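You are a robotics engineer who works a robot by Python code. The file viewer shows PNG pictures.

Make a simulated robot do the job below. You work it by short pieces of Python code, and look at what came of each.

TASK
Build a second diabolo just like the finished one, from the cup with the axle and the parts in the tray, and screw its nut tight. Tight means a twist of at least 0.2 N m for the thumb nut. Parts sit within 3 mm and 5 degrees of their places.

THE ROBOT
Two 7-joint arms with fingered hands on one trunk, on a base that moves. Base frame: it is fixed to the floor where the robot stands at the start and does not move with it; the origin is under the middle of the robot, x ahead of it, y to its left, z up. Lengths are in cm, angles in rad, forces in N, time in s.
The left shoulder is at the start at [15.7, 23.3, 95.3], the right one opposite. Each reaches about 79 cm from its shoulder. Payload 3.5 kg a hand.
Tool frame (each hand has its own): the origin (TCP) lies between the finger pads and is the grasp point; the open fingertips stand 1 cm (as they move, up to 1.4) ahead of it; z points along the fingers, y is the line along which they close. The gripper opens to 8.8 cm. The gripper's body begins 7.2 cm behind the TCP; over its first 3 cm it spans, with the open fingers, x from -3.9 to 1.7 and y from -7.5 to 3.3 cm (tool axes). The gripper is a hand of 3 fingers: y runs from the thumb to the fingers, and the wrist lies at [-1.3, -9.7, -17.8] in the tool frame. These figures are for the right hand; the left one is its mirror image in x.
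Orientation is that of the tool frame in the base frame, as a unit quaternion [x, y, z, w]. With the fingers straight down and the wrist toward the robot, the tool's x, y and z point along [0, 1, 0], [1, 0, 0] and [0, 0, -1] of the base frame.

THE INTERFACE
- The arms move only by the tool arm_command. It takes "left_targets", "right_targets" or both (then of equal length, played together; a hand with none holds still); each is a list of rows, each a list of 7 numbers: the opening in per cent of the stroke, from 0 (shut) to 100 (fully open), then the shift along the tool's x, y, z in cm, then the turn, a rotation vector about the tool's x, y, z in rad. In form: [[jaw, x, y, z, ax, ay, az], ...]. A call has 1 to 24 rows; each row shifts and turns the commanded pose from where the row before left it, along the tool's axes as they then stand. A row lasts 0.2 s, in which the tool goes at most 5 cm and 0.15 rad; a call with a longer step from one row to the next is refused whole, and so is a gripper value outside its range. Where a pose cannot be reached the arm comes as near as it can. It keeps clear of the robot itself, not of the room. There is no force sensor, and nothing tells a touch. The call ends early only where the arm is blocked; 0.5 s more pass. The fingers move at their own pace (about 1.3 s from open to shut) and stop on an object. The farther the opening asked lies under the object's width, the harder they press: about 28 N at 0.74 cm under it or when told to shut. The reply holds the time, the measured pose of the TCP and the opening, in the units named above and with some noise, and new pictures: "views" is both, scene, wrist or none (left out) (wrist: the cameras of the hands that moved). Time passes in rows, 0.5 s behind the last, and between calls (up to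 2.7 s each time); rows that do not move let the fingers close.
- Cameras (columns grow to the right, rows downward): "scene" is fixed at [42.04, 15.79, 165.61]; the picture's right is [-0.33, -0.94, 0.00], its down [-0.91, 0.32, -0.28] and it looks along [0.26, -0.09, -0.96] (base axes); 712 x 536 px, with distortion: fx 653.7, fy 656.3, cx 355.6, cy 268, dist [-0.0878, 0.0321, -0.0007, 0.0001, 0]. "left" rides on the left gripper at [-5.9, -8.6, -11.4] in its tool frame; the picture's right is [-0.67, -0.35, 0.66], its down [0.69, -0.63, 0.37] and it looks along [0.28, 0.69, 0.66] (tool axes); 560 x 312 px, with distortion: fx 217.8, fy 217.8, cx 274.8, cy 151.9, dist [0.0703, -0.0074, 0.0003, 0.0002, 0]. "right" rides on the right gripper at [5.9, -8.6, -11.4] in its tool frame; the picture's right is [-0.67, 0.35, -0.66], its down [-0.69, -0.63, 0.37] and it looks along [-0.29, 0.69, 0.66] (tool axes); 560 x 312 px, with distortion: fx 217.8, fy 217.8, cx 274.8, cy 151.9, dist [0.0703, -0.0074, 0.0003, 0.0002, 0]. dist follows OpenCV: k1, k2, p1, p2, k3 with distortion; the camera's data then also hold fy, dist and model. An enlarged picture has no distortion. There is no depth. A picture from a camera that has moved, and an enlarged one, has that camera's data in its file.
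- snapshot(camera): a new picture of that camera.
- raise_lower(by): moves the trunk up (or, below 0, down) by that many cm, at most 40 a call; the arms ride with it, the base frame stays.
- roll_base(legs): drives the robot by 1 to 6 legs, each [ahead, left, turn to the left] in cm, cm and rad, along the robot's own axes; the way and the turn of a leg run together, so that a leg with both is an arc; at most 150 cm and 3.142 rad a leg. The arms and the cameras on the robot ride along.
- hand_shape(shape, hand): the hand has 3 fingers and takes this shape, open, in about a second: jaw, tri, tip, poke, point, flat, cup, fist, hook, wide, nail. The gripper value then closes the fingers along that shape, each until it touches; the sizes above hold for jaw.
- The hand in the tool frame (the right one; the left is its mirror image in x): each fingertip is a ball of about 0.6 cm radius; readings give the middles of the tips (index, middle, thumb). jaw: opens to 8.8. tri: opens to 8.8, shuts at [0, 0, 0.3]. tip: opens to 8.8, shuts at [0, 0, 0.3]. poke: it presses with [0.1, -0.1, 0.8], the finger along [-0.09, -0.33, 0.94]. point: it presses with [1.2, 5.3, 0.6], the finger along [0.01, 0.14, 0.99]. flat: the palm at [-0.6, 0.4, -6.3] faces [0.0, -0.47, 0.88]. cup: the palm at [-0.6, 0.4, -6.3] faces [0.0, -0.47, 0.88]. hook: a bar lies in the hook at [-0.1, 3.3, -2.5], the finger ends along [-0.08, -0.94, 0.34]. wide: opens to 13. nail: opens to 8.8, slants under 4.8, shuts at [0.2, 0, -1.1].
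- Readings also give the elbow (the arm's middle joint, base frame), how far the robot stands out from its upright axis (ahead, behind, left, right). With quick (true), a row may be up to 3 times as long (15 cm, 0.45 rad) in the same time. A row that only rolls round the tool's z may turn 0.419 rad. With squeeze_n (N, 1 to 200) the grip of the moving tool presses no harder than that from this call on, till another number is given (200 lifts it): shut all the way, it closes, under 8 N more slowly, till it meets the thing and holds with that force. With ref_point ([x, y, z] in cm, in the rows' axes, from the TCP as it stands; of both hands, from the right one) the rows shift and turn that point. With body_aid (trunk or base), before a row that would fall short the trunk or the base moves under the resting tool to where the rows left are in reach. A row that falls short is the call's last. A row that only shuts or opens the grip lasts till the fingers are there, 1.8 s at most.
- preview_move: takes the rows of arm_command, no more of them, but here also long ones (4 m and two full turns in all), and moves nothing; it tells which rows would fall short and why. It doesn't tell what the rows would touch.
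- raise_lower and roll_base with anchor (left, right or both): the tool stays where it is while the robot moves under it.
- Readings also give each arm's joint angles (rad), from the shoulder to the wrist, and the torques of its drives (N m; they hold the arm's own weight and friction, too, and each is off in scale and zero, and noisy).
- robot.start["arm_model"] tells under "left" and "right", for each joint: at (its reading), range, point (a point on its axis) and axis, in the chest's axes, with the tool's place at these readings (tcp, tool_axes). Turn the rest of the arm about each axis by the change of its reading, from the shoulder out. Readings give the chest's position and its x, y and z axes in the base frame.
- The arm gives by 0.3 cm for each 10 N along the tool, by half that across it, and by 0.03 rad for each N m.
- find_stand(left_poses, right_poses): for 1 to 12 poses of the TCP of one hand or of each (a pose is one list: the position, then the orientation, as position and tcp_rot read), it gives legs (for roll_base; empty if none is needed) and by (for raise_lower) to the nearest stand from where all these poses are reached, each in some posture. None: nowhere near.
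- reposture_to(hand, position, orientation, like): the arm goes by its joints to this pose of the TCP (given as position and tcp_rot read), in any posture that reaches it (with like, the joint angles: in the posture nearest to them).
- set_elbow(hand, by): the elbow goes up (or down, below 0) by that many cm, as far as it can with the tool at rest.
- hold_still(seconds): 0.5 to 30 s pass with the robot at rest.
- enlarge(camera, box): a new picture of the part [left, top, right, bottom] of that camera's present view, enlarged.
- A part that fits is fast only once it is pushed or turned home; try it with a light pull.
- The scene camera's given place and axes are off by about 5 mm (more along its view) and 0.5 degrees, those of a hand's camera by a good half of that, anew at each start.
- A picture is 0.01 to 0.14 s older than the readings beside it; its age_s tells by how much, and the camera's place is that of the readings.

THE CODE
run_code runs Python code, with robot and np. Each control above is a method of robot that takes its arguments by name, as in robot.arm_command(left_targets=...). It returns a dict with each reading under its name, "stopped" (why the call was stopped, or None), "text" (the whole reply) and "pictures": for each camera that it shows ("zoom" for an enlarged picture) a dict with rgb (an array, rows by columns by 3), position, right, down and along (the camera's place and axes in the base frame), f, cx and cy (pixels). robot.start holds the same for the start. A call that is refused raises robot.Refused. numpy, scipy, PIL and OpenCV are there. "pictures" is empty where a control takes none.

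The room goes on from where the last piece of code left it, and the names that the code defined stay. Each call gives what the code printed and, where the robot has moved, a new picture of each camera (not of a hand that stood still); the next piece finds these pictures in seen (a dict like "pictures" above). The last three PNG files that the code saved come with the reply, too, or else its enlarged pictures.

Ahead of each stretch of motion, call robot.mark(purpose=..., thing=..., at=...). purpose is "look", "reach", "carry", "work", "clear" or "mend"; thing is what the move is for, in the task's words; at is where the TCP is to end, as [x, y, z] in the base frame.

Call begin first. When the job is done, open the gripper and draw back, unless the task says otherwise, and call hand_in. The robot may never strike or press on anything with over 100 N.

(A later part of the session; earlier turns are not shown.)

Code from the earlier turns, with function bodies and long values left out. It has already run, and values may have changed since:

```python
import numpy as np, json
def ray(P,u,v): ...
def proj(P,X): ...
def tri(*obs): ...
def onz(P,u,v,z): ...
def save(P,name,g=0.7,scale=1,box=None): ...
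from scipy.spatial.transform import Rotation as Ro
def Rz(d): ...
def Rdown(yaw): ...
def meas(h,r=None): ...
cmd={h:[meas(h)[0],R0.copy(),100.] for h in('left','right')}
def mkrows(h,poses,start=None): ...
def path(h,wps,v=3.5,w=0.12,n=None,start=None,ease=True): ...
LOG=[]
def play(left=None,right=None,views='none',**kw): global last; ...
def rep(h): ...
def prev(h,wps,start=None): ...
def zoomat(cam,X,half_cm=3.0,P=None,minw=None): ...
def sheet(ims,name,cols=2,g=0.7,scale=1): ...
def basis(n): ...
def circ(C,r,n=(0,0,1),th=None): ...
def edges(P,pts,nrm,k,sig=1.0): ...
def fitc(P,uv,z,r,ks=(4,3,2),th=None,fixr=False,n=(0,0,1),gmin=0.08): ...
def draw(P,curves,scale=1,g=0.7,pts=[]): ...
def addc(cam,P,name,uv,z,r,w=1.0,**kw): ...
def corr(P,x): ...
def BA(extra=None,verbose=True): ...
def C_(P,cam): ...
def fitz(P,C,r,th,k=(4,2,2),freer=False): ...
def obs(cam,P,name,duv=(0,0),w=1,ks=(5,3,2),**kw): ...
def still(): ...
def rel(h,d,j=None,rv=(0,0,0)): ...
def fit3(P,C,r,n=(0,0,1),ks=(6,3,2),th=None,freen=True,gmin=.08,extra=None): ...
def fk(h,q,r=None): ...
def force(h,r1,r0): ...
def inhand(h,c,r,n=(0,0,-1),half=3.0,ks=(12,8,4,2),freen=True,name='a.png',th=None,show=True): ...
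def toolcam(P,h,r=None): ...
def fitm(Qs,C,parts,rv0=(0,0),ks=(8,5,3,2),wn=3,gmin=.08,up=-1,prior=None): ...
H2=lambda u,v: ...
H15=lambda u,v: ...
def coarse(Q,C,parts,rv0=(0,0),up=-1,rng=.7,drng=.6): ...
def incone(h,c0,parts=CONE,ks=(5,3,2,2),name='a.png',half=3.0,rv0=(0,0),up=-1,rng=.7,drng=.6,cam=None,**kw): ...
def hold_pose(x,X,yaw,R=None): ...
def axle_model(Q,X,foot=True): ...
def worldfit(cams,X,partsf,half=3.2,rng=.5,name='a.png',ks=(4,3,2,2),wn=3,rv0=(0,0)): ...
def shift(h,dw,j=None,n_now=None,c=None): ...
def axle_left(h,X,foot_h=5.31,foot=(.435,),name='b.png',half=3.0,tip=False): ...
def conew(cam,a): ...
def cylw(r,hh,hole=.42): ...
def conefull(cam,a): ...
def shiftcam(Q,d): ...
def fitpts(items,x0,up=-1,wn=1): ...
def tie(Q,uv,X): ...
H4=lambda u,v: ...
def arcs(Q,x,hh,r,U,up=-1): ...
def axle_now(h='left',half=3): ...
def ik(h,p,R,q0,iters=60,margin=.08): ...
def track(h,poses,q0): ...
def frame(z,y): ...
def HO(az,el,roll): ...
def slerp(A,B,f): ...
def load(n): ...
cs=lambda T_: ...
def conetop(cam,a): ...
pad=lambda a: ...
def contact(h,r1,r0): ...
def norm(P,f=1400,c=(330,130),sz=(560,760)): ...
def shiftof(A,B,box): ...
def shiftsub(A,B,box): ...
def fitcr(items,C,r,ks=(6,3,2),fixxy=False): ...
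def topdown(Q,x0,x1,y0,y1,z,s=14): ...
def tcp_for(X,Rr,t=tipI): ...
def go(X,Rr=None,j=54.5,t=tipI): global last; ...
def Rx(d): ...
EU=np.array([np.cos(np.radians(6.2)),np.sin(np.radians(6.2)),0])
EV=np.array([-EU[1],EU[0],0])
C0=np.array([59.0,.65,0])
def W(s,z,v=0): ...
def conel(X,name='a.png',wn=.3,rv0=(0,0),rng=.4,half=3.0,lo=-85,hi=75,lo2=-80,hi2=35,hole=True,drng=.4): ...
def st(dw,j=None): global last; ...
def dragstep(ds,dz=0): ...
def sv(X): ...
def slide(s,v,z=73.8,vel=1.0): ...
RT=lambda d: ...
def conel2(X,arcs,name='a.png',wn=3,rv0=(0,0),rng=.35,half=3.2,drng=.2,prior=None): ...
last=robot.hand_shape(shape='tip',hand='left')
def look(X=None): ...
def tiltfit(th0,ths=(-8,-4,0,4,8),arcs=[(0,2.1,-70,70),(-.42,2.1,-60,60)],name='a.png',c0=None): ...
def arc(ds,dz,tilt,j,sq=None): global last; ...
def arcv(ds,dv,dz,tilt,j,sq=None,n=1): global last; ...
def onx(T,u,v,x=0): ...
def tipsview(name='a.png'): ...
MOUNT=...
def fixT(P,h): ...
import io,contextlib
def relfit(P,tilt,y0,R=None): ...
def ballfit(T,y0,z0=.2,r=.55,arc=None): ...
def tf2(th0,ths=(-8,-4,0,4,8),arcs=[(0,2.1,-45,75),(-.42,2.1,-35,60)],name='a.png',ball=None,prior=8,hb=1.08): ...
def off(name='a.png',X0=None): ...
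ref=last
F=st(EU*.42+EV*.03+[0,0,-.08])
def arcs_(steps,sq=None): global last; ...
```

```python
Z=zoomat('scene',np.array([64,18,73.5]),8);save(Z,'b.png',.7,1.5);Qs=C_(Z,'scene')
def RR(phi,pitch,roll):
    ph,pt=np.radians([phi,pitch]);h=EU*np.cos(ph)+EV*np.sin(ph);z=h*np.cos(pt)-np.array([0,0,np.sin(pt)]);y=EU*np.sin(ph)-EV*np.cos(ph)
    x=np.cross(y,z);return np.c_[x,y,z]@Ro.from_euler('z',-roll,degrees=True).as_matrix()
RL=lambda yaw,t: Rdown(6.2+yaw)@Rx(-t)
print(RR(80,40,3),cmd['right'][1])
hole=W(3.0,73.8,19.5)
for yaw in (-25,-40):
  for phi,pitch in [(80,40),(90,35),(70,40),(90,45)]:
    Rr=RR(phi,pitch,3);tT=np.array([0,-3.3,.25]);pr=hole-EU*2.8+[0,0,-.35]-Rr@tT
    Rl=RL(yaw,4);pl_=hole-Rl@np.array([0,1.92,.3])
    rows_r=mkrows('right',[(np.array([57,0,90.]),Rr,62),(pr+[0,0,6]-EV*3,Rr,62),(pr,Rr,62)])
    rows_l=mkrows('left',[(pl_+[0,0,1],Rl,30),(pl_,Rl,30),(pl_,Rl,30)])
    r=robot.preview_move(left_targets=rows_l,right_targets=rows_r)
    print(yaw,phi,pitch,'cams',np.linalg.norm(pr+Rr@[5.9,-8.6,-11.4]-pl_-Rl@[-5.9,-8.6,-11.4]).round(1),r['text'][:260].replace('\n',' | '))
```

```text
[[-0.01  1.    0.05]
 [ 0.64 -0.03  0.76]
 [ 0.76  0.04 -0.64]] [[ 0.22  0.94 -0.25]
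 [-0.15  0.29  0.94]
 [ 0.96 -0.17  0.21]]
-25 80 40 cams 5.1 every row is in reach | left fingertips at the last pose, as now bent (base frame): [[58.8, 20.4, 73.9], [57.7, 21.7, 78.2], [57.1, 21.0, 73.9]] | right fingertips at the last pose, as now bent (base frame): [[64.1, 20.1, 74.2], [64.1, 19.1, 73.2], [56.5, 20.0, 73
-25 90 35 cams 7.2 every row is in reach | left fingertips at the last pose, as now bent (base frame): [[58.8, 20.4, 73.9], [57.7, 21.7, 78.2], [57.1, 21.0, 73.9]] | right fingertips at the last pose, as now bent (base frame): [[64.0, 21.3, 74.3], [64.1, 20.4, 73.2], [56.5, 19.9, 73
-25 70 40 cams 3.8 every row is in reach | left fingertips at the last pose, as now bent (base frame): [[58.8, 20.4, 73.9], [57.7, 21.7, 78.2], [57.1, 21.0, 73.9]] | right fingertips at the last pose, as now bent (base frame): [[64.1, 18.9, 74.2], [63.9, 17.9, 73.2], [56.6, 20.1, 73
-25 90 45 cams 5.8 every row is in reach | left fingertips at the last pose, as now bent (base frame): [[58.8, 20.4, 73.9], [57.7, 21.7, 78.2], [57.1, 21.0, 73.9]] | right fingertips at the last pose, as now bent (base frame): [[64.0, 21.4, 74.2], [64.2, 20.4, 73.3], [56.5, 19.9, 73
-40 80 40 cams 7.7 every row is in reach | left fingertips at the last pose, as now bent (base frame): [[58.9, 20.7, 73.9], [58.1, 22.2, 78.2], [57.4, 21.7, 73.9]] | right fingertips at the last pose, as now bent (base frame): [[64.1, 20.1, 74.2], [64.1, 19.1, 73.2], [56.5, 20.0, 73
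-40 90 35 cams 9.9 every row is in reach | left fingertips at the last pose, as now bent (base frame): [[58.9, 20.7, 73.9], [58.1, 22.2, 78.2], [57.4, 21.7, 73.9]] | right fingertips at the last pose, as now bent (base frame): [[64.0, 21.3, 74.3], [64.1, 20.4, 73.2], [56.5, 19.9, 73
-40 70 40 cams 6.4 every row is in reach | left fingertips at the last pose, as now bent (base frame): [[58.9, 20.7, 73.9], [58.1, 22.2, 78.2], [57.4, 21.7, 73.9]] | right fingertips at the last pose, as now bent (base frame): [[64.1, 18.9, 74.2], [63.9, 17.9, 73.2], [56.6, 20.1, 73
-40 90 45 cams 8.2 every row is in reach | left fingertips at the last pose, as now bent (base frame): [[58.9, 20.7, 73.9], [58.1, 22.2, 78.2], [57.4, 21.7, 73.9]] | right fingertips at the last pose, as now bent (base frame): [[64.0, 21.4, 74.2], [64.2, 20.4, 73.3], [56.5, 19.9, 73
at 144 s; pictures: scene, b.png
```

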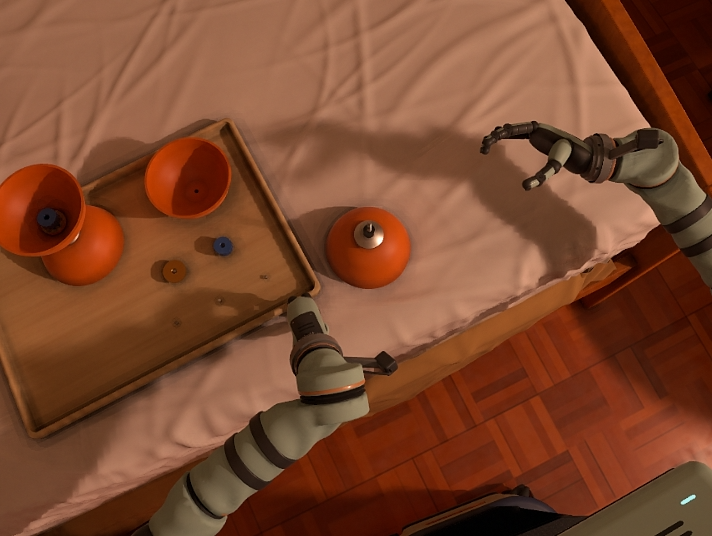

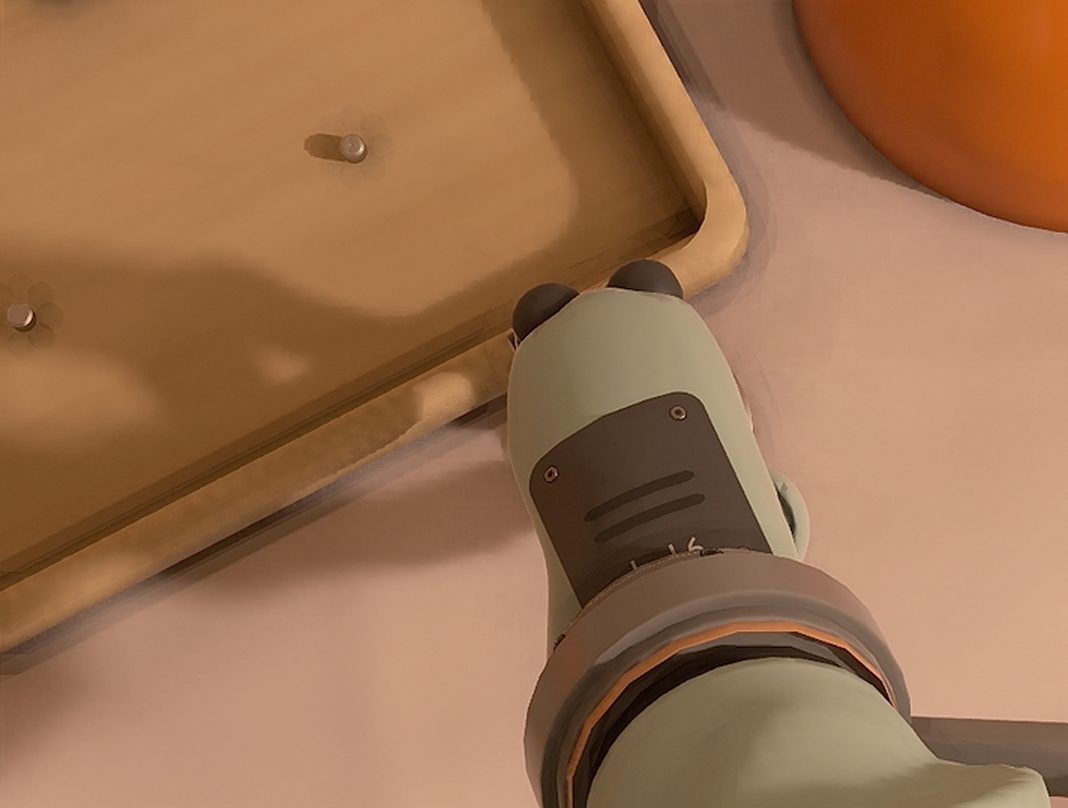

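```python
BALL=np.array([0,1.95,.3]);YL=-35
def yawax():
    R=cmd['left'][1];ey=R[:,1]*[1,1,0];ey/=np.linalg.norm(ey);return ey,np.cross([0,0,1],ey)
def off(name='a.png',X0=None,hole=False):
    p,R=meas('left');Z=zoomat('left',p+R@np.array([0,1.5,1.0]),3.0);T=fixT(Z,'left');Rr=cmd['left'][1];ey,ex=yawax()
    Wc=dict(T);Wc.update(position=Rr@(T['position']-BALL),right=Rr@T['right'],down=Rr@T['down'],along=Rr@T['along'])
    X=ey*.15+[0,0,-1.25] if X0 is None else np.array(X0,float);d=Wc['position']-X;a=np.degrees(np.arctan2(d[1],d[0]))
    parts=[(0,0,2.1,a-20,a+125,1),(0,0,2.1,a-110,a-60,1)]+([(0,.82,.41,0,360,1)] if hole else []);best=None
    for dz in (-.3,0,.3):
        s=io.StringIO()
        with contextlib.redirect_stdout(s):
            c=coarse(Wc,X+dz*d/np.linalg.norm(d),parts,up=1,rng=.6,drng=0);x,n,cv_=fitm([Wc],c,parts,ks=(4,3,2),up=1,wn=1000)
        inl=int(s.getvalue().split('inl')[1].split('/')[0])
        if best is None or inl>best[0]: best=(inl,x,cv_)
    inl,x,cv_=best;h=x[:3]+[0,0,.82];o=np.array([-h@ey,-h@ex,-h[2]]);print('   ball-hole fwd,left,z',o,inl,'hole sv',sv(p+R@BALL+h));save(draw(Wc,cv_[0],2,.6),name,1);return o
p,R=meas('left');Z=zoomat('left',W(4.7,73.57,15.1),3);Q=C_(Z,'left');save(draw(Q,[],2,.6,[W(4.7,73.57,15.1)]),'b.png',1)
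Rl=RL(YL,4);tgt=(W(4.6,74.75,15.2)-Rl@BALL,Rl,31)
robot.mark(purpose='mend',thing='second cone',at=list(np.round(tgt[0],1)))
up=shift('left',[0,0,.5],31)
play(left=[up]+path('left',[tgt],start=up,n=6));ref=last
o=off(X0=[0,0,-2.0],hole=True)
```

```text
Traceback (most recent call last):
  File "code126", line 20, in <module>
    play(left=[up]+path('left',[tgt],start=up,n=6));ref=last
    ~~~~^^^^^^^^^^^^^^^^^^^^^^^^^^^^^^^^^^^^^^^^^^^
  File "code5", line 45, in play
    r=robot.arm_command(**a,**kw);last=r;LOG.append(r)
Refused: row 4 steps farther than a row can; nothing moved
at 144 s; pictures: scene, b.png
```

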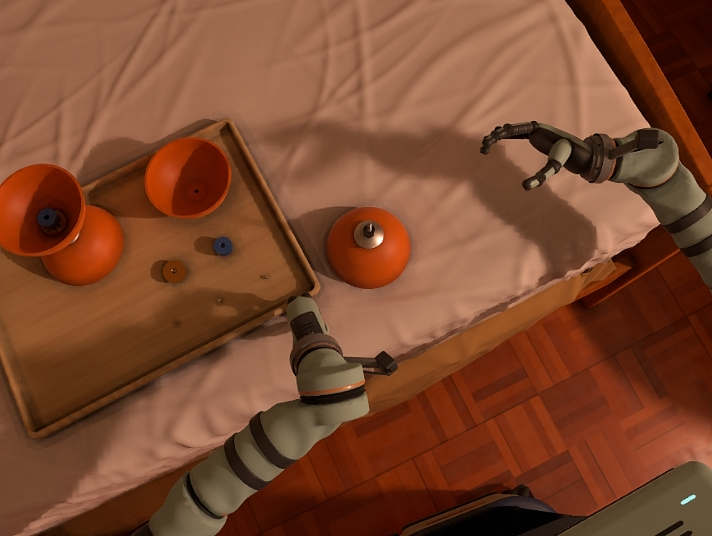

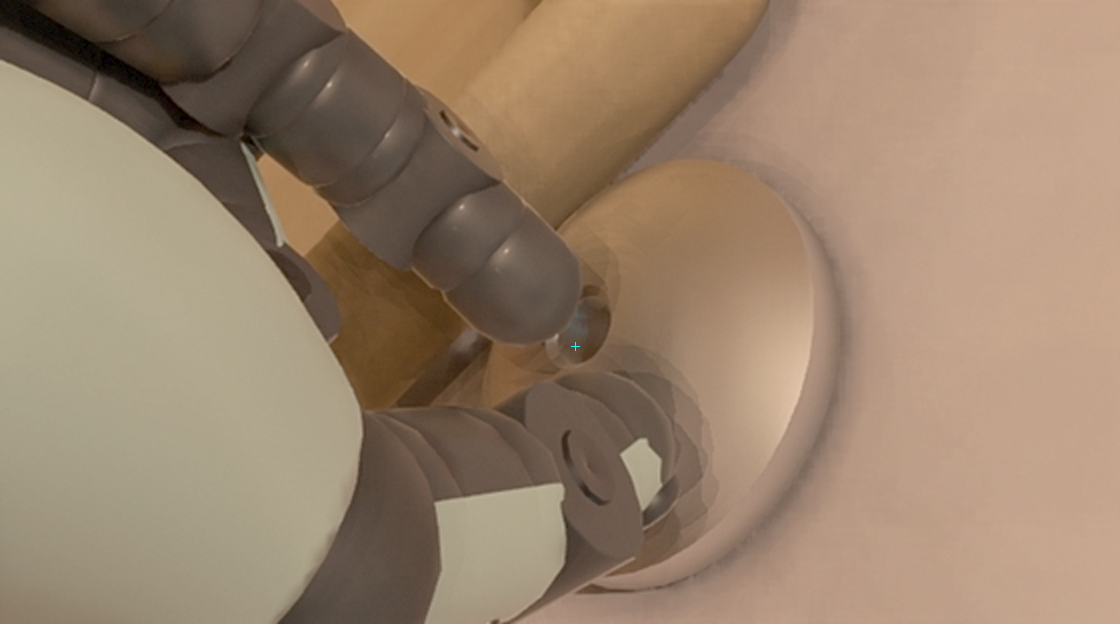

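```python
tgt=(W(4.7,74.6,15.1)-Rl@BALL,Rl,31)
play(left=[up]+path('left',[tgt],start=up));ref=last
o=off(X0=[0,0,-2.0],hole=True)
```

```text
left p [60.34 16.97 74.95] err [ 0.02 -0.15  0.19] rot err deg [ 0.03 -0.28  0.04] gap 2.8 
  tips [[-0.01, 1.87, 0.25], [0.72, -0.28, -3.97], [-0.03, -1.97, 0.24]] 
  q [1.173, 1.147, -0.614, 2.039, 1.396, -1.389, 0.958] elbow [33.96, 45.84, 86.47]
   ball-hole fwd,left,z [-0.1  -0.17  1.1 ] 153 hole sv [ 4.88 15.03 73.69]
at 146 s; pictures: scene, left, a.png
```

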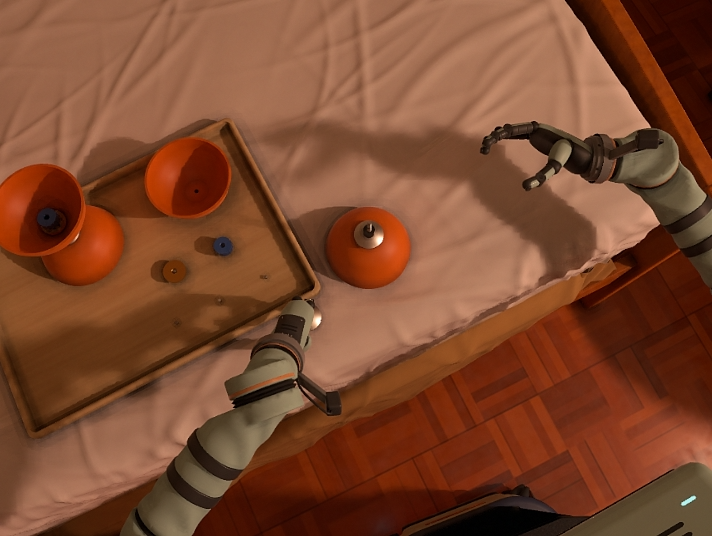

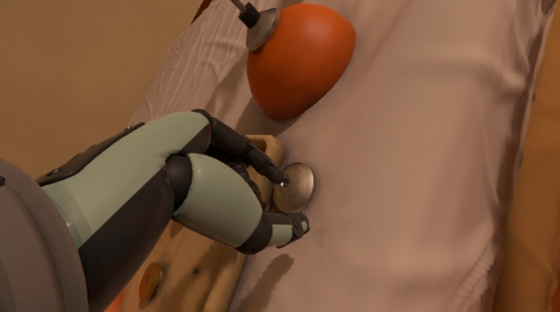

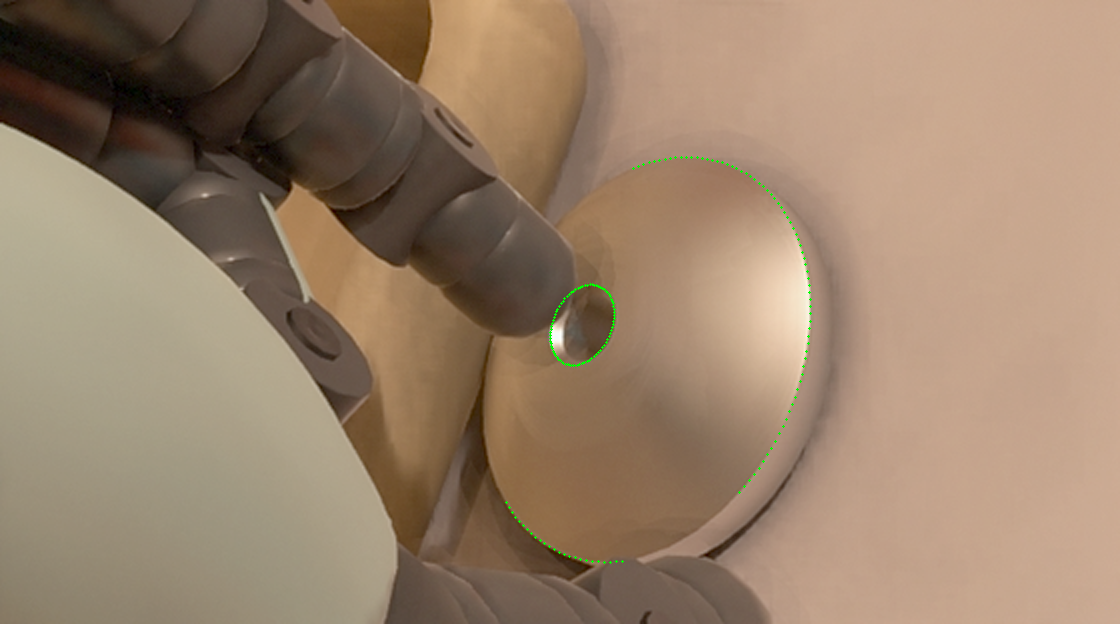

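```python
ey,ex=yawax()
def seat(o,Fmax=3):
    F=st(ey*(-.15-o[0])+ex*(-.05-o[1])+[0,0,.55-o[2]]);o=off()
    if abs(o[1]+.05)>.08 or abs(o[0]+.15)>.1:
        F=st(ey*(-.15-o[0])+ex*(-.05-o[1]));o=off()
    for i in range(6):
        F=st([0,0,-0.15]);o=off()
        if F[2]>Fmax: break
    return o,F
o,F=seat(o)
```

```text
I [61.88 16.01 74.16] sv 4.52 14.95 [-0.01  1.87  0.25] T sv 1.37 17.13 73.88 [-0.03 -1.97  0.24] F [-0.54  0.18  0.6 ] None
   ball-hole fwd,left,z [-0.12 -0.09  0.45] 94 hole sv [ 4.74 14.92 73.66]
I [61.94 16.2  74.12] sv 4.6 15.14 [-0.01  1.87  0.25] T sv 1.45 17.32 73.84 [-0.03 -1.97  0.24] F [-0.74  0.68  1.68] None
   ball-hole fwd,left,z [-0.19 -0.01  0.36] 89 hole sv [ 4.83 15.   73.72]
I [61.94 16.28 74.01] sv 4.61 15.22 [-0.01  1.87  0.25] T sv 1.46 17.4 73.74 [-0.03 -1.97  0.24] F [-0.04 -0.48  1.62] None
   ball-hole fwd,left,z [-0.11 -0.08  0.28] 90 hole sv [ 4.81 15.18 73.69]
I [62.03 16.25 73.78] sv 4.69 15.18 [-0.01  2.02  0.44] T sv 1.41 17.45 73.7 [-0.03 -1.97  0.24] F [-0.2   0.09  5.18] None
   ball-hole fwd,left,z [-0.18 -0.05  0.22] 89 hole sv [ 4.81 15.17 73.7 ]
at 149 s; pictures: scene, left, a.png
```

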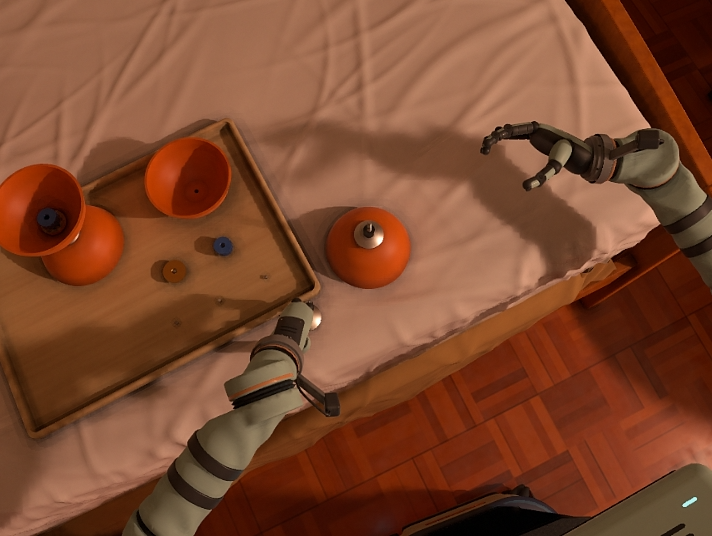

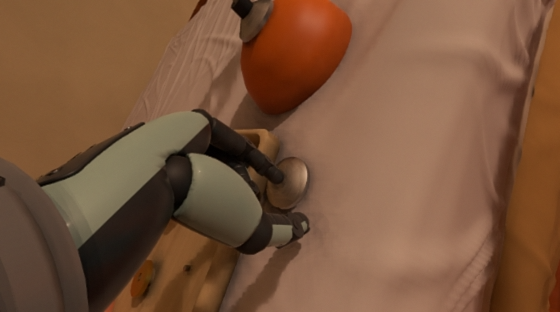

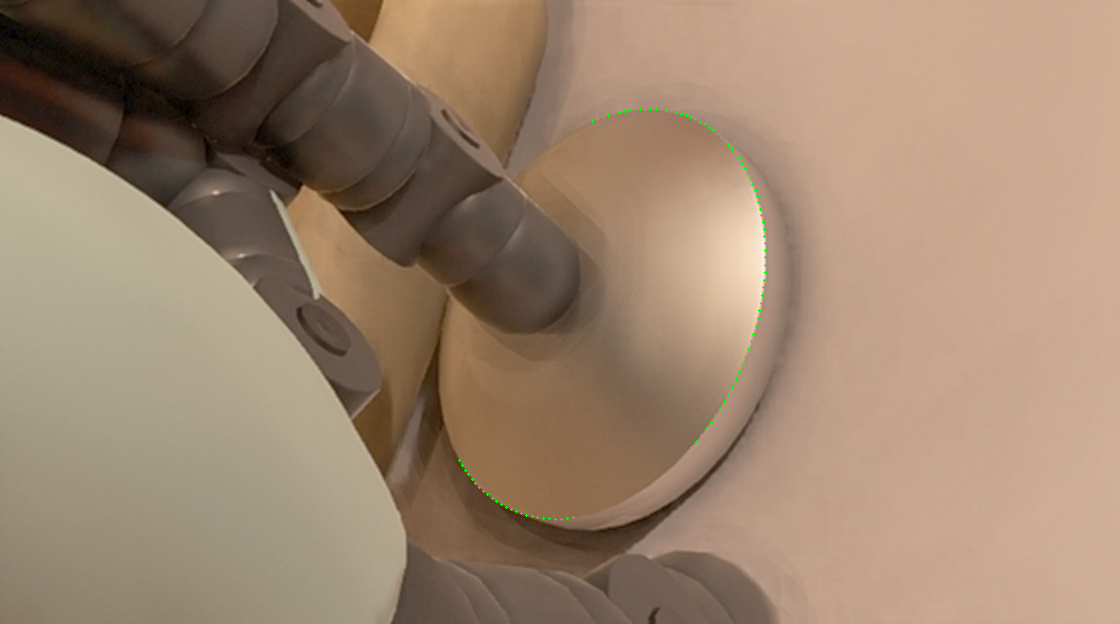

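```python
play(left=path('left',[shift('left',EV*4.9-EU*.5+[0,0,.02])],v=1.0))
print(force('left',last,ref)[0]);o=off()
last=robot.hand_shape(shape='tip',hand='right');LOG.append(last);cmd['right'][2]=100
print(last['right_fingertips'])
Z=zoomat('scene',np.array([63,16,73.5]),7);Qs=C_(Z,'scene');save(draw(Qs,[np.array([W(s,73.95,v) for s in (6.6,7.6) for v in np.arange(12,26,.25)])],1.5,.7),'b.png',1)
```

```text
left p [59.13 21.9  73.99] err [-0.17 -0.16  0.21] rot err deg [-0.22 -0.29  0.04] gap 3.0 
  tips [[0.03, 1.97, 0.34], [0.72, -0.28, -3.97], [-0.03, -1.97, 0.24]] 
  q [1.026, 1.285, -0.529, 2.053, 1.438, -1.244, 0.81] elbow [30.19, 49.22, 87.6]
[ 0.72 -2.04  4.6 ]
   ball-hole fwd,left,z [-0.22 -0.02  0.12] 91 hole sv [ 4.23 19.88 73.72]
[[0.12, 4.84, 0.16], [-0.74, -0.19, -3.66], [-0.03, -4.82, 0.24]]
at 152 s; pictures: scene, right, left, a.png, b.png
```

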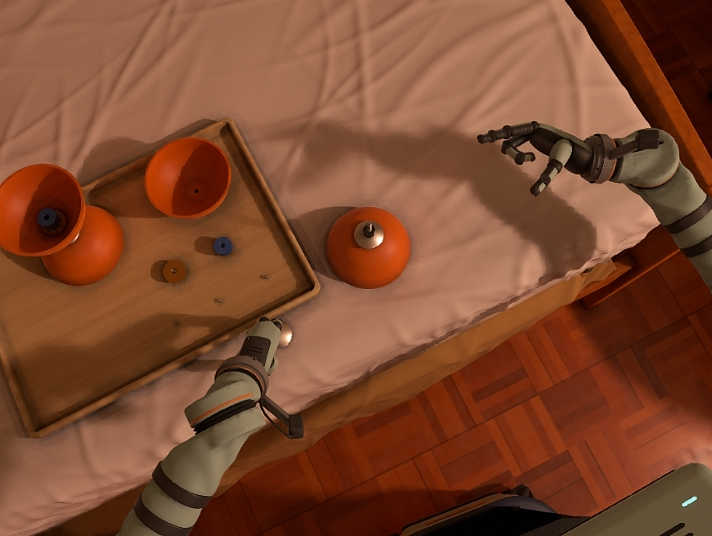

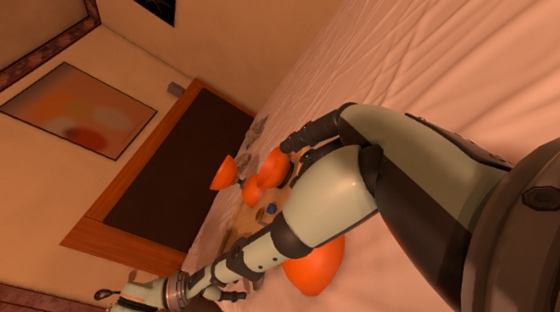

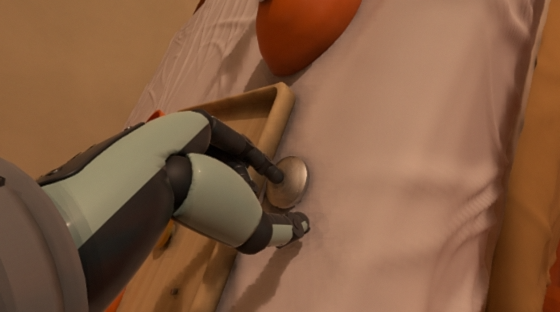

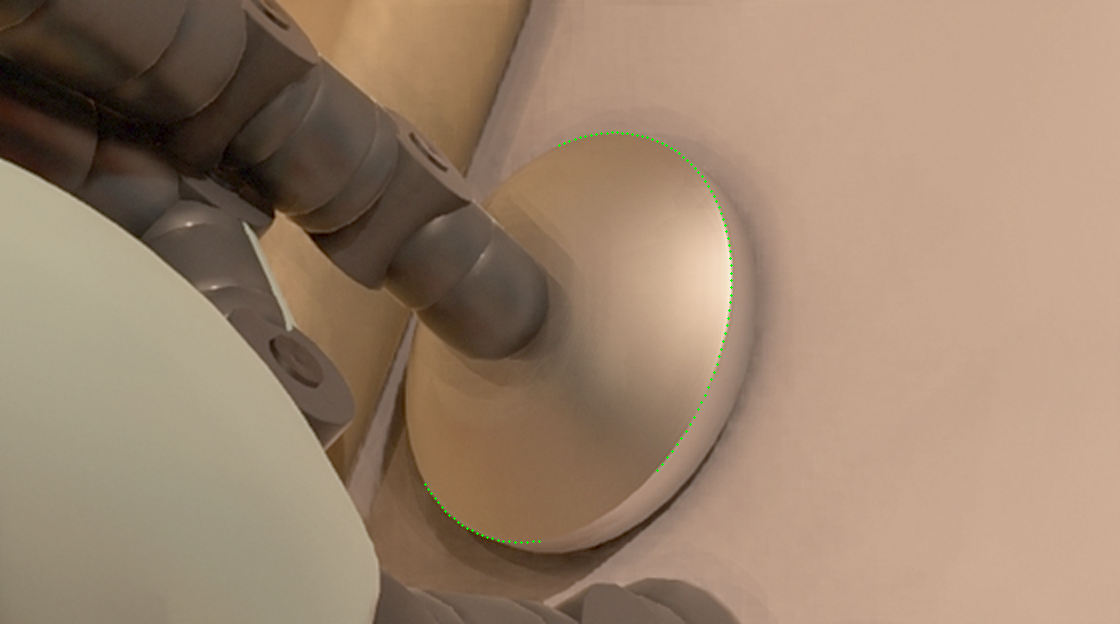

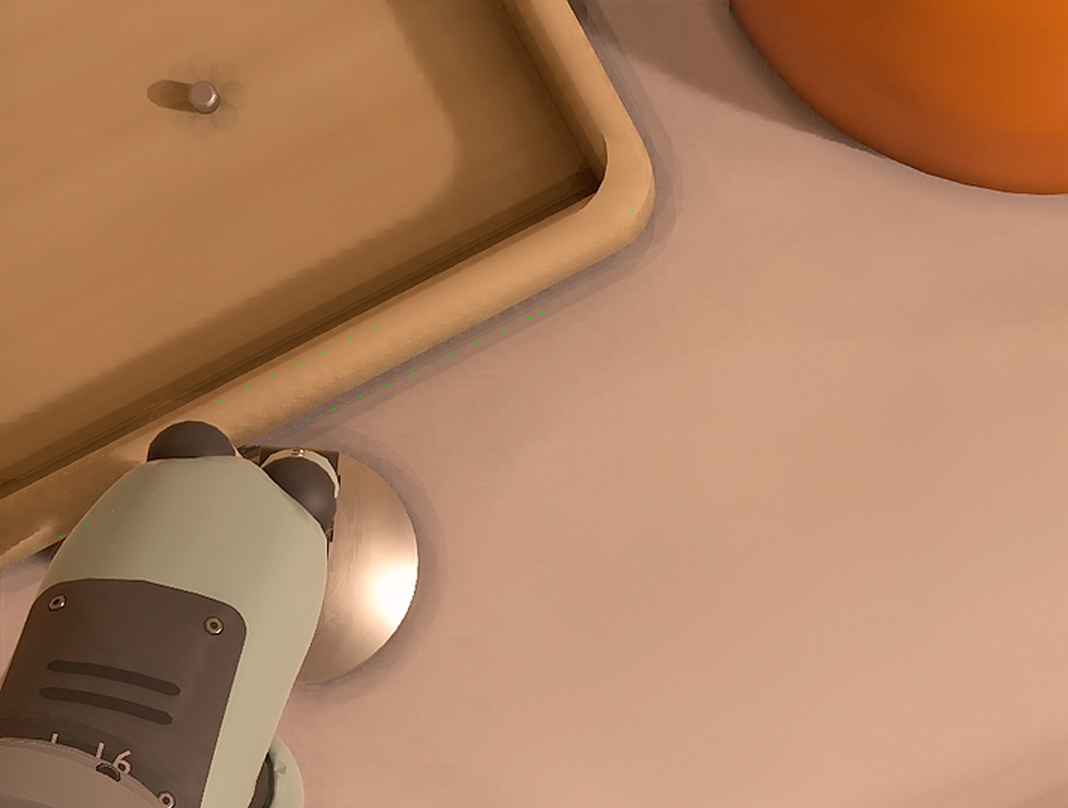

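```python
Rr=RR(78,37,2);jr=66
tTr=np.array([0,-(.6+.044*jr),.25]);tIr=tTr*[1,-1,1]
prG=W(1.75,73.55,19.7)-Rr@tTr;prH=prG-Rr[:,2]*3.2
wp=[(W(2.5,89,-3),slerp(cmd['right'][1],Rr,.65),jr),(prG-Rr[:,2]*12+[0,0,1.5],Rr,jr),(prH,Rr,jr)]
pr_=path('right',wp)
prev('right',pr_);print(len(pr_))
for ps in pr_[::2]: print(sv(ps[0]+ps[1]@tIr),sv(ps[0]+ps[1]@[5.9,-8.6,-11.4]),sv(ps[0]+ps[1]@[-1.3,-9.7,-17.8]))
p,R=meas('left');print('left cam',sv(p+R@[-5.9,-8.6,-11.4]),'wrist',sv(p+R@[1.3,-9.7,-17.8]),'final right cam',sv(prG+Rr@[5.9,-8.6,-11.4]))
```

```text
every row is in reach
right fingertips at the last pose, as now bent (base frame): [[66.7, 17.1, 76.0], [61.1, 13.6, 77.7], [56.8, 17.8, 75.7]]
14
[ 10.97 -14.45  88.93] [  2.03 -28.77  94.59] [  0.46 -34.1   86.65]
[  9.19 -10.33  88.77] [ -0.91 -22.73  96.61] [ -2.56 -29.38  89.75]
[ 7.13 -5.63 88.66] [ -4.21 -15.28  98.42] [ -6.12 -23.14  93.08]
[ 6.14 -0.37 87.26] [-6.16 -7.33 98.09] [ -8.4  -15.93  94.21]
[ 6.46  5.54 84.23] [-6.49  0.86 95.51] [-9.07 -8.11 92.85]
[ 7.07 11.03 80.47] [-6.22  7.71 91.86] [-9.01 -1.37 89.93]
[ 7.97 15.28 76.27] [-5.31 11.96 87.65] [-8.11  2.88 85.73]
left cam [-8.58 21.74 84.7 ] wrist [-5.76 28.55 91.  ] final right cam [-4.65 15.07 85.13]
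at 155 s; pictures: scene
```

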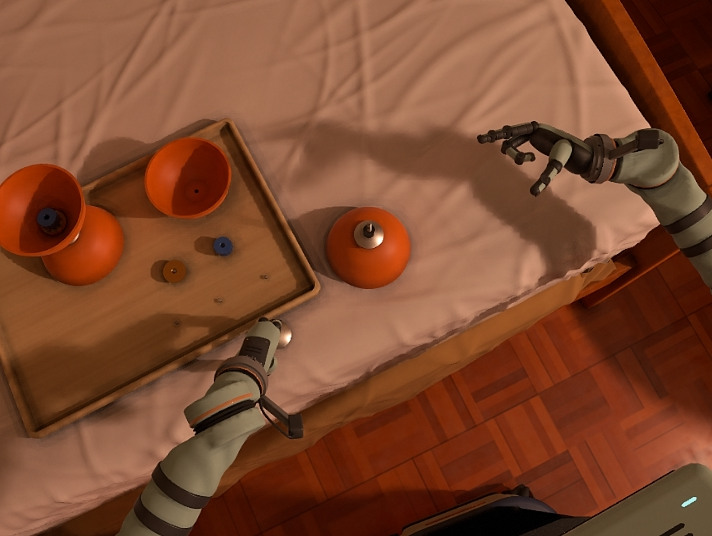

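```python
robot.mark(purpose='mend',thing='second cone',at=list(np.round(prG,1)))
play(right=pr_,squeeze_n=28);refR=last
print(force('left',last,ref)[0])
Zr=zoomat('right',W(5,73.5,18.5),6);save(Zr,'b.png',.6,2)
Zl=zoomat('left',W(5,73.5,18.5),6);save(Zl,'a.png',.6,2)
```

```text
right p [61.69 17.11 76.16] err [-0.14 -0.29  0.44] rot err deg [ 0.39 -0.2  -0.18] gap 5.83 
  tips [[-0.01, 3.43, 0.28], [-0.83, -0.26, -3.85], [-0.01, -3.6, 0.27]] 
  q [2.454, 0.302, -2.292, 1.613, 0.262, -0.698, -2.438] elbow [42.52, -14.28, 107.25]
[ 2.59 -1.01  0.92]
at 160 s; pictures: scene, right, b.png, a.png
```

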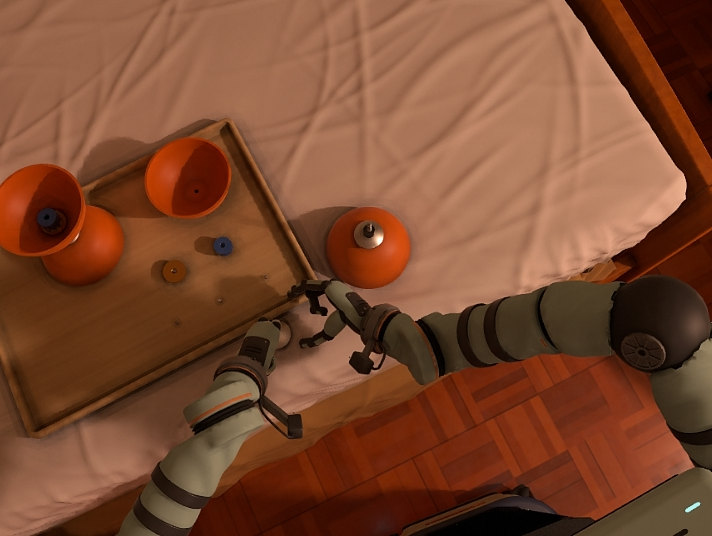

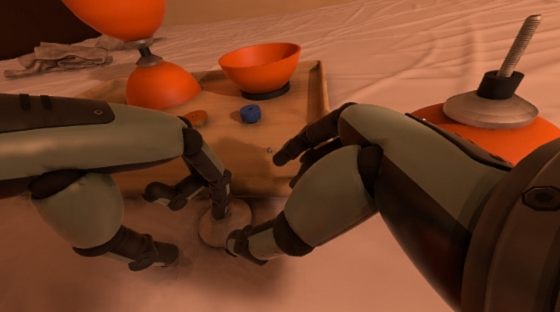

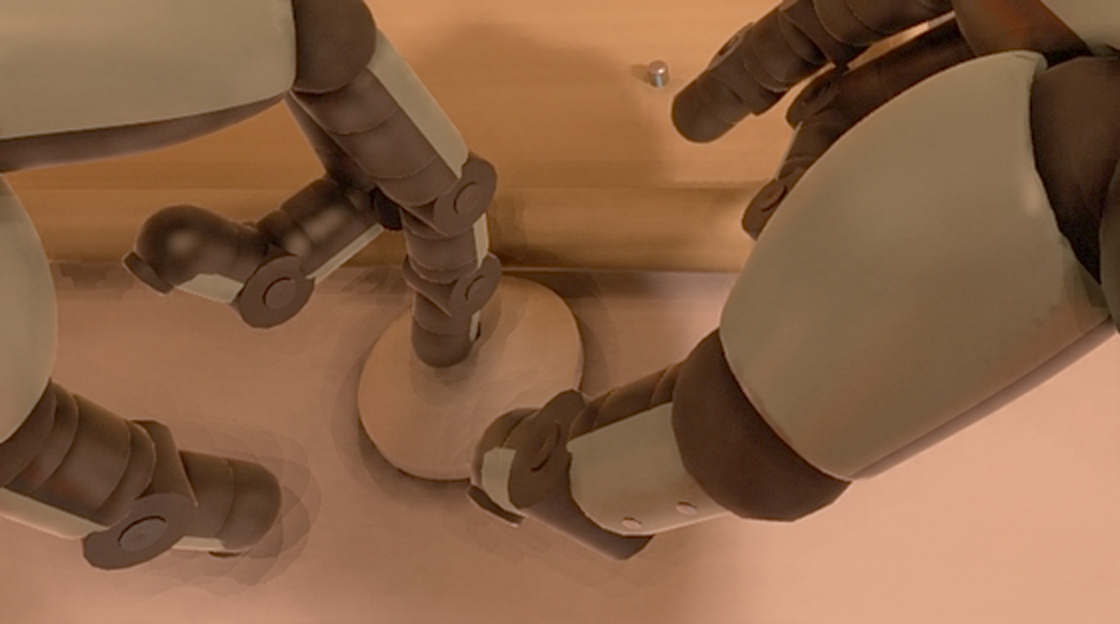

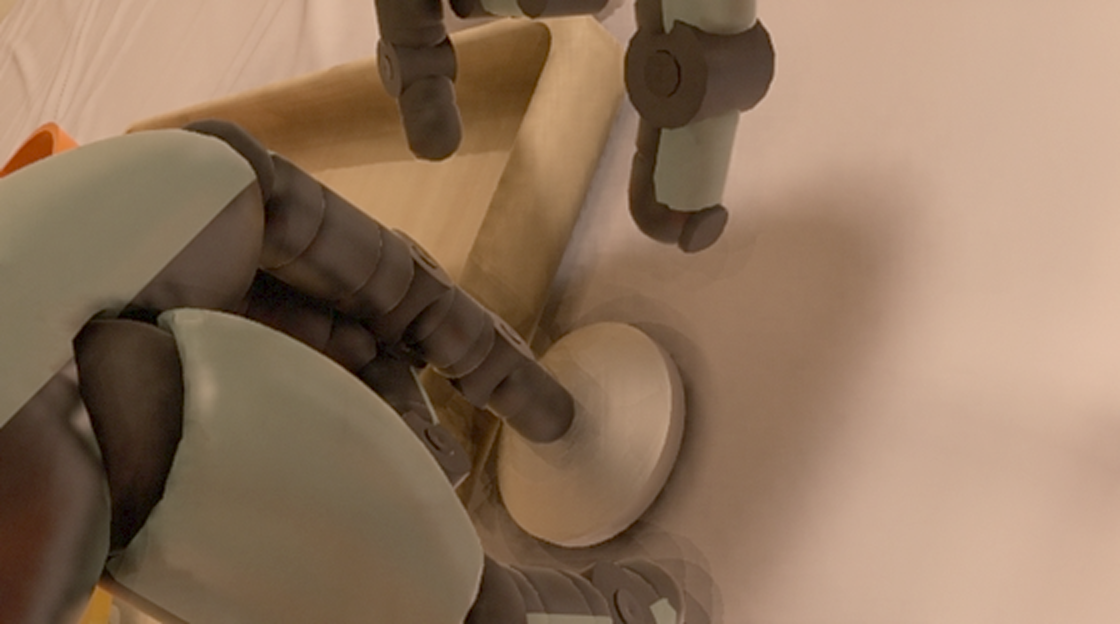

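```python
def wcam(Z,h):
    T=fixT(Z,h);p,R=meas(h);p2=np.array(Z['position'])-R@MOUNT[h][0];p=(p+p2)/2
    Q=dict(T);Q.update(position=p+R@T['position'],right=R@T['right'],down=R@T['down'],along=R@T['along']);return Q,p,R
Ql,pL,RL_=wcam(Zl,'left');Qr,pR,RR_=wcam(Zr,'right')
for nme,a,b in[('R index',(433,130),(702,112)),('R thumb',(668,208),(520,452)),('L index',(542,410),(442,338))]:
    X,e=tri((Ql,a[0]/2,a[1]/2),(Qr,b[0]/2,b[1]/2));print(nme,sv(X),e)
tp=np.array(last['right_fingertips']);print('readings',sv(pR+RR_@tp[0]),sv(pR+RR_@tp[2]),sv(pL+RL_@BALL))
o=off()
print('wall R',[sv(onz(Qr,u/2,v/2,72.85)) for u,v in[(720,272),(530,268),(100,262)]],'inner top',[sv(onz(Qr,u/2,v/2,73.95)) for u,v in[(720,188),(530,190),(60,195)]])
print('wall L',[sv(onz(Ql,u/2,v/2,72.85)) for u,v in[(555,268),(600,150)]],'inner top',[sv(onz(Ql,u/2,v/2,73.95)) for u,v in[(465,270),(520,130)]])
```

```text
R index [ 8.34 15.57 75.87] [0.14, 0.14]
R thumb [ 1.23 17.05 75.64] [0.11, 0.11]
L index [ 4.44 20.14 73.62] [0.12, 0.12]
readings [ 7.9  15.66 76.02] [ 1.   16.99 75.81] [ 4.21 20.23 73.81]
   ball-hole fwd,left,z [-0.21 -0.08  0.16] 85 hole sv [ 4.34 20.2  73.64]
wall R [array([ 6.8 , 15.28, 72.85]), array([ 6.68, 19.25, 72.85]), array([ 6.29, 29.51, 72.85])] inner top [array([ 8.05, 15.33, 73.95]), array([ 7.85, 19.35, 73.95]), array([ 7.28, 30.71, 73.95])]
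wall L [array([ 6.87, 17.14, 72.85]), array([ 7.03, 14.3 , 72.85])] inner top [array([ 8.3 , 17.84, 73.95]), array([ 8.57, 14.39, 73.95])]
at 160 s; pictures: a.png
```

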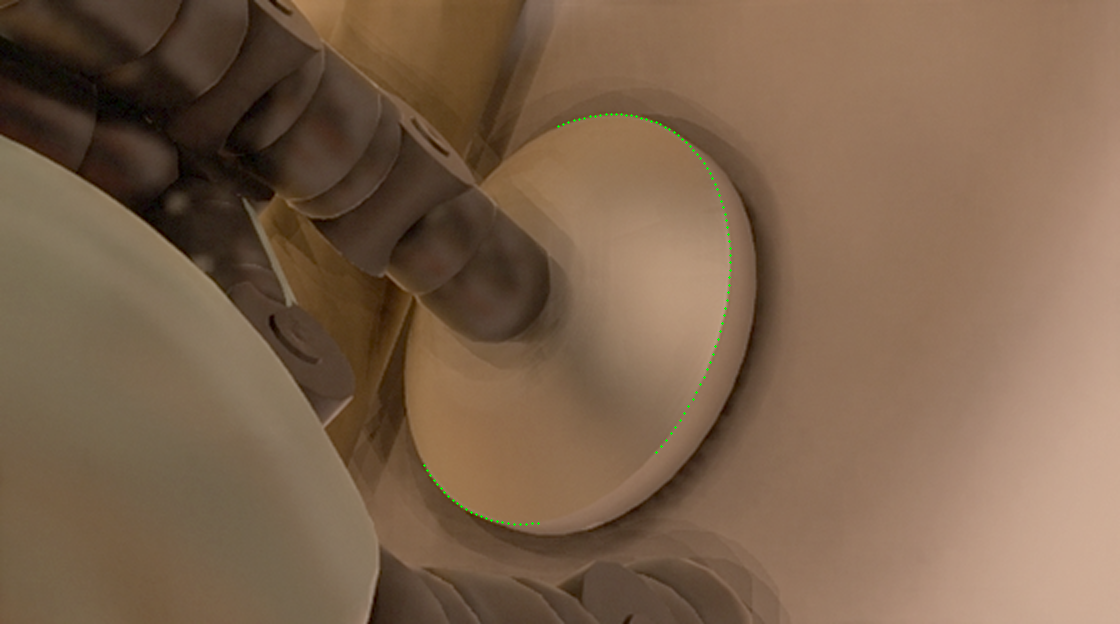

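```python
def str_(dw,j=None,n=1,sq=None,R2=None):
    global last
    ps=shift('right',dw,j)
    kw={} if sq is None else dict(squeeze_n=sq)
    last=robot.arm_command(right_targets=mkrows('right',path('right',[ps],n=n,ease=n>2)),**kw);LOG.append(last);cmd['right']=list(ps)
    p,R=meas('right');F=force('right',last,refR)[0];tp=np.array(last['right_fingertips'])
    print('R: I',sv(p+R@tp[0]),'T',sv(p+R@tp[2]),tp[0][1],tp[2][1],'F',sv(F+C0),'| left F',sv(force('left',last,ref)[0]+C0),last['stopped']);return sv(F+C0)
def both(X=None,half=4.5):
    global Ql,Qr
    X=W(4.8,73.8,19.3) if X is None else X
    Zr=zoomat('right',X,half);save(Zr,'b.png',.6,2);Zl=zoomat('left',X,half);save(Zl,'a.png',.6,2)
    Ql=wcam(Zl,'left')[0];Qr=wcam(Zr,'right')[0]
str_(EU*.8+EV*2.8+[0,0,-1.0],n=4);refR=last
both()
```

```text
R: I [ 8.71 18.6  74.81] T [ 1.81 19.93 74.62] 3.43 -3.6 F [-2.08 -1.19 -0.18] | left F [0.52 0.63 7.8 ] None
at 161 s; pictures: scene, right, b.png, a.png
```

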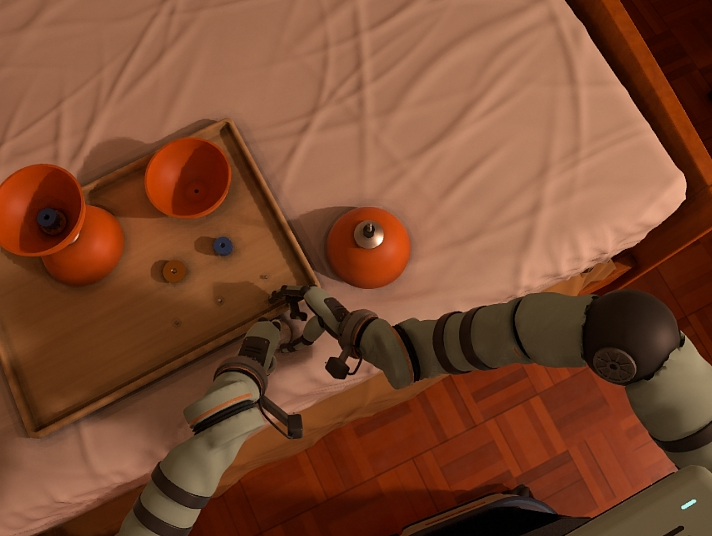

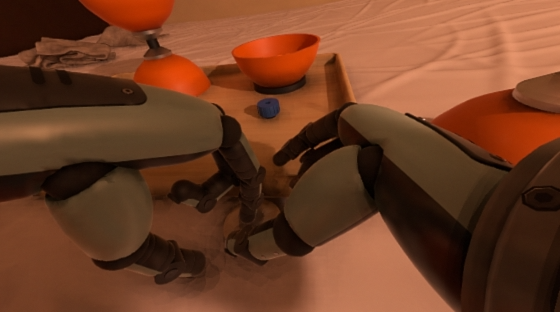

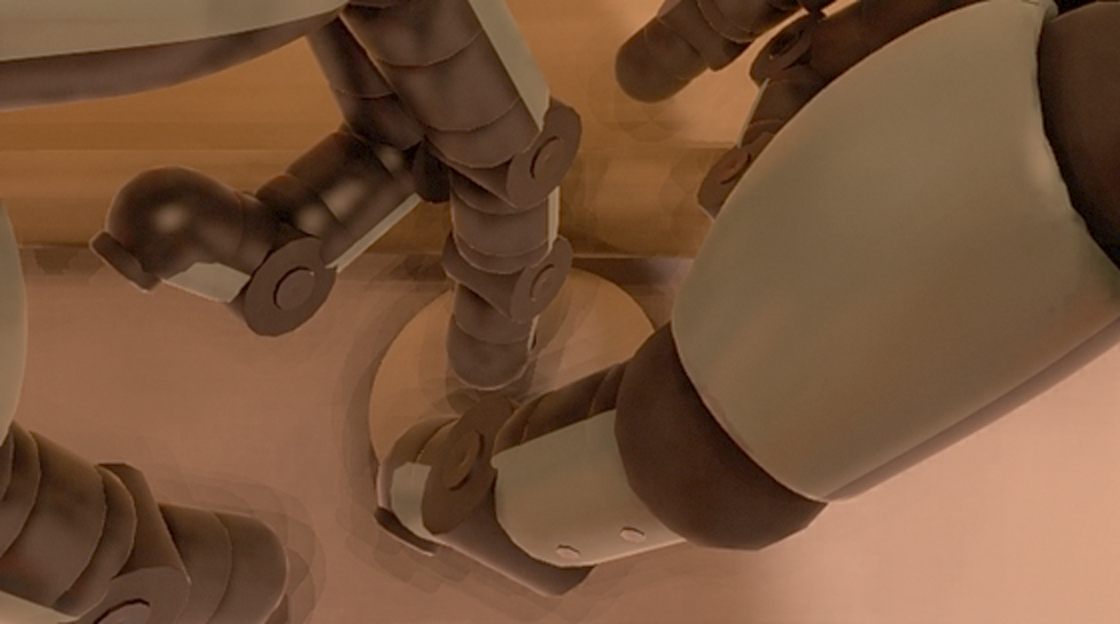

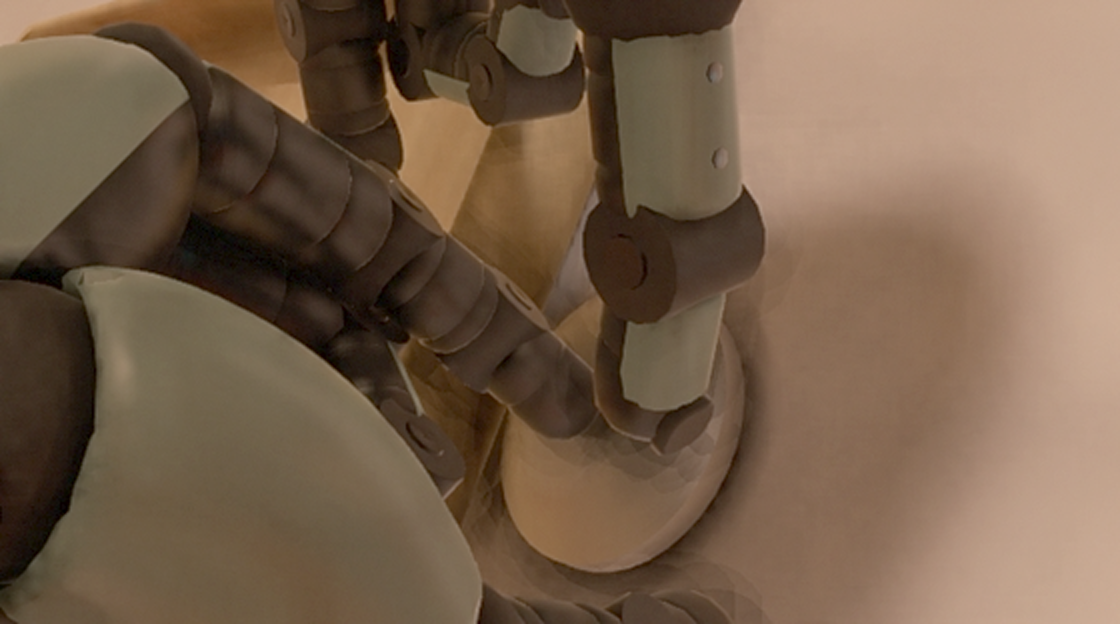

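```python
F=str_([0,0,-.65])
for i in range(5):
    F=str_([0,0,-.16])
    if F[2]>2.5: break
both()
```

```text
R: I [ 8.65 18.56 74.28] T [ 1.74 19.88 74.09] 3.43 -3.6 F [-1.55 -1.37  1.3 ] | left F [ 2.42 -0.59  5.76] None
R: I [ 8.67 18.62 74.21] T [ 1.77 19.94 74.02] 3.43 -3.6 F [0.55 1.75 1.57] | left F [1.11 0.08 6.83] None
R: I [ 8.71 18.62 74.2 ] T [ 1.81 19.95 73.95] 3.43 -3.6 F [-0.87  1.49  8.27] | left F [2.15 0.15 6.04] None
at 163 s; pictures: scene, right, b.png, a.png
```

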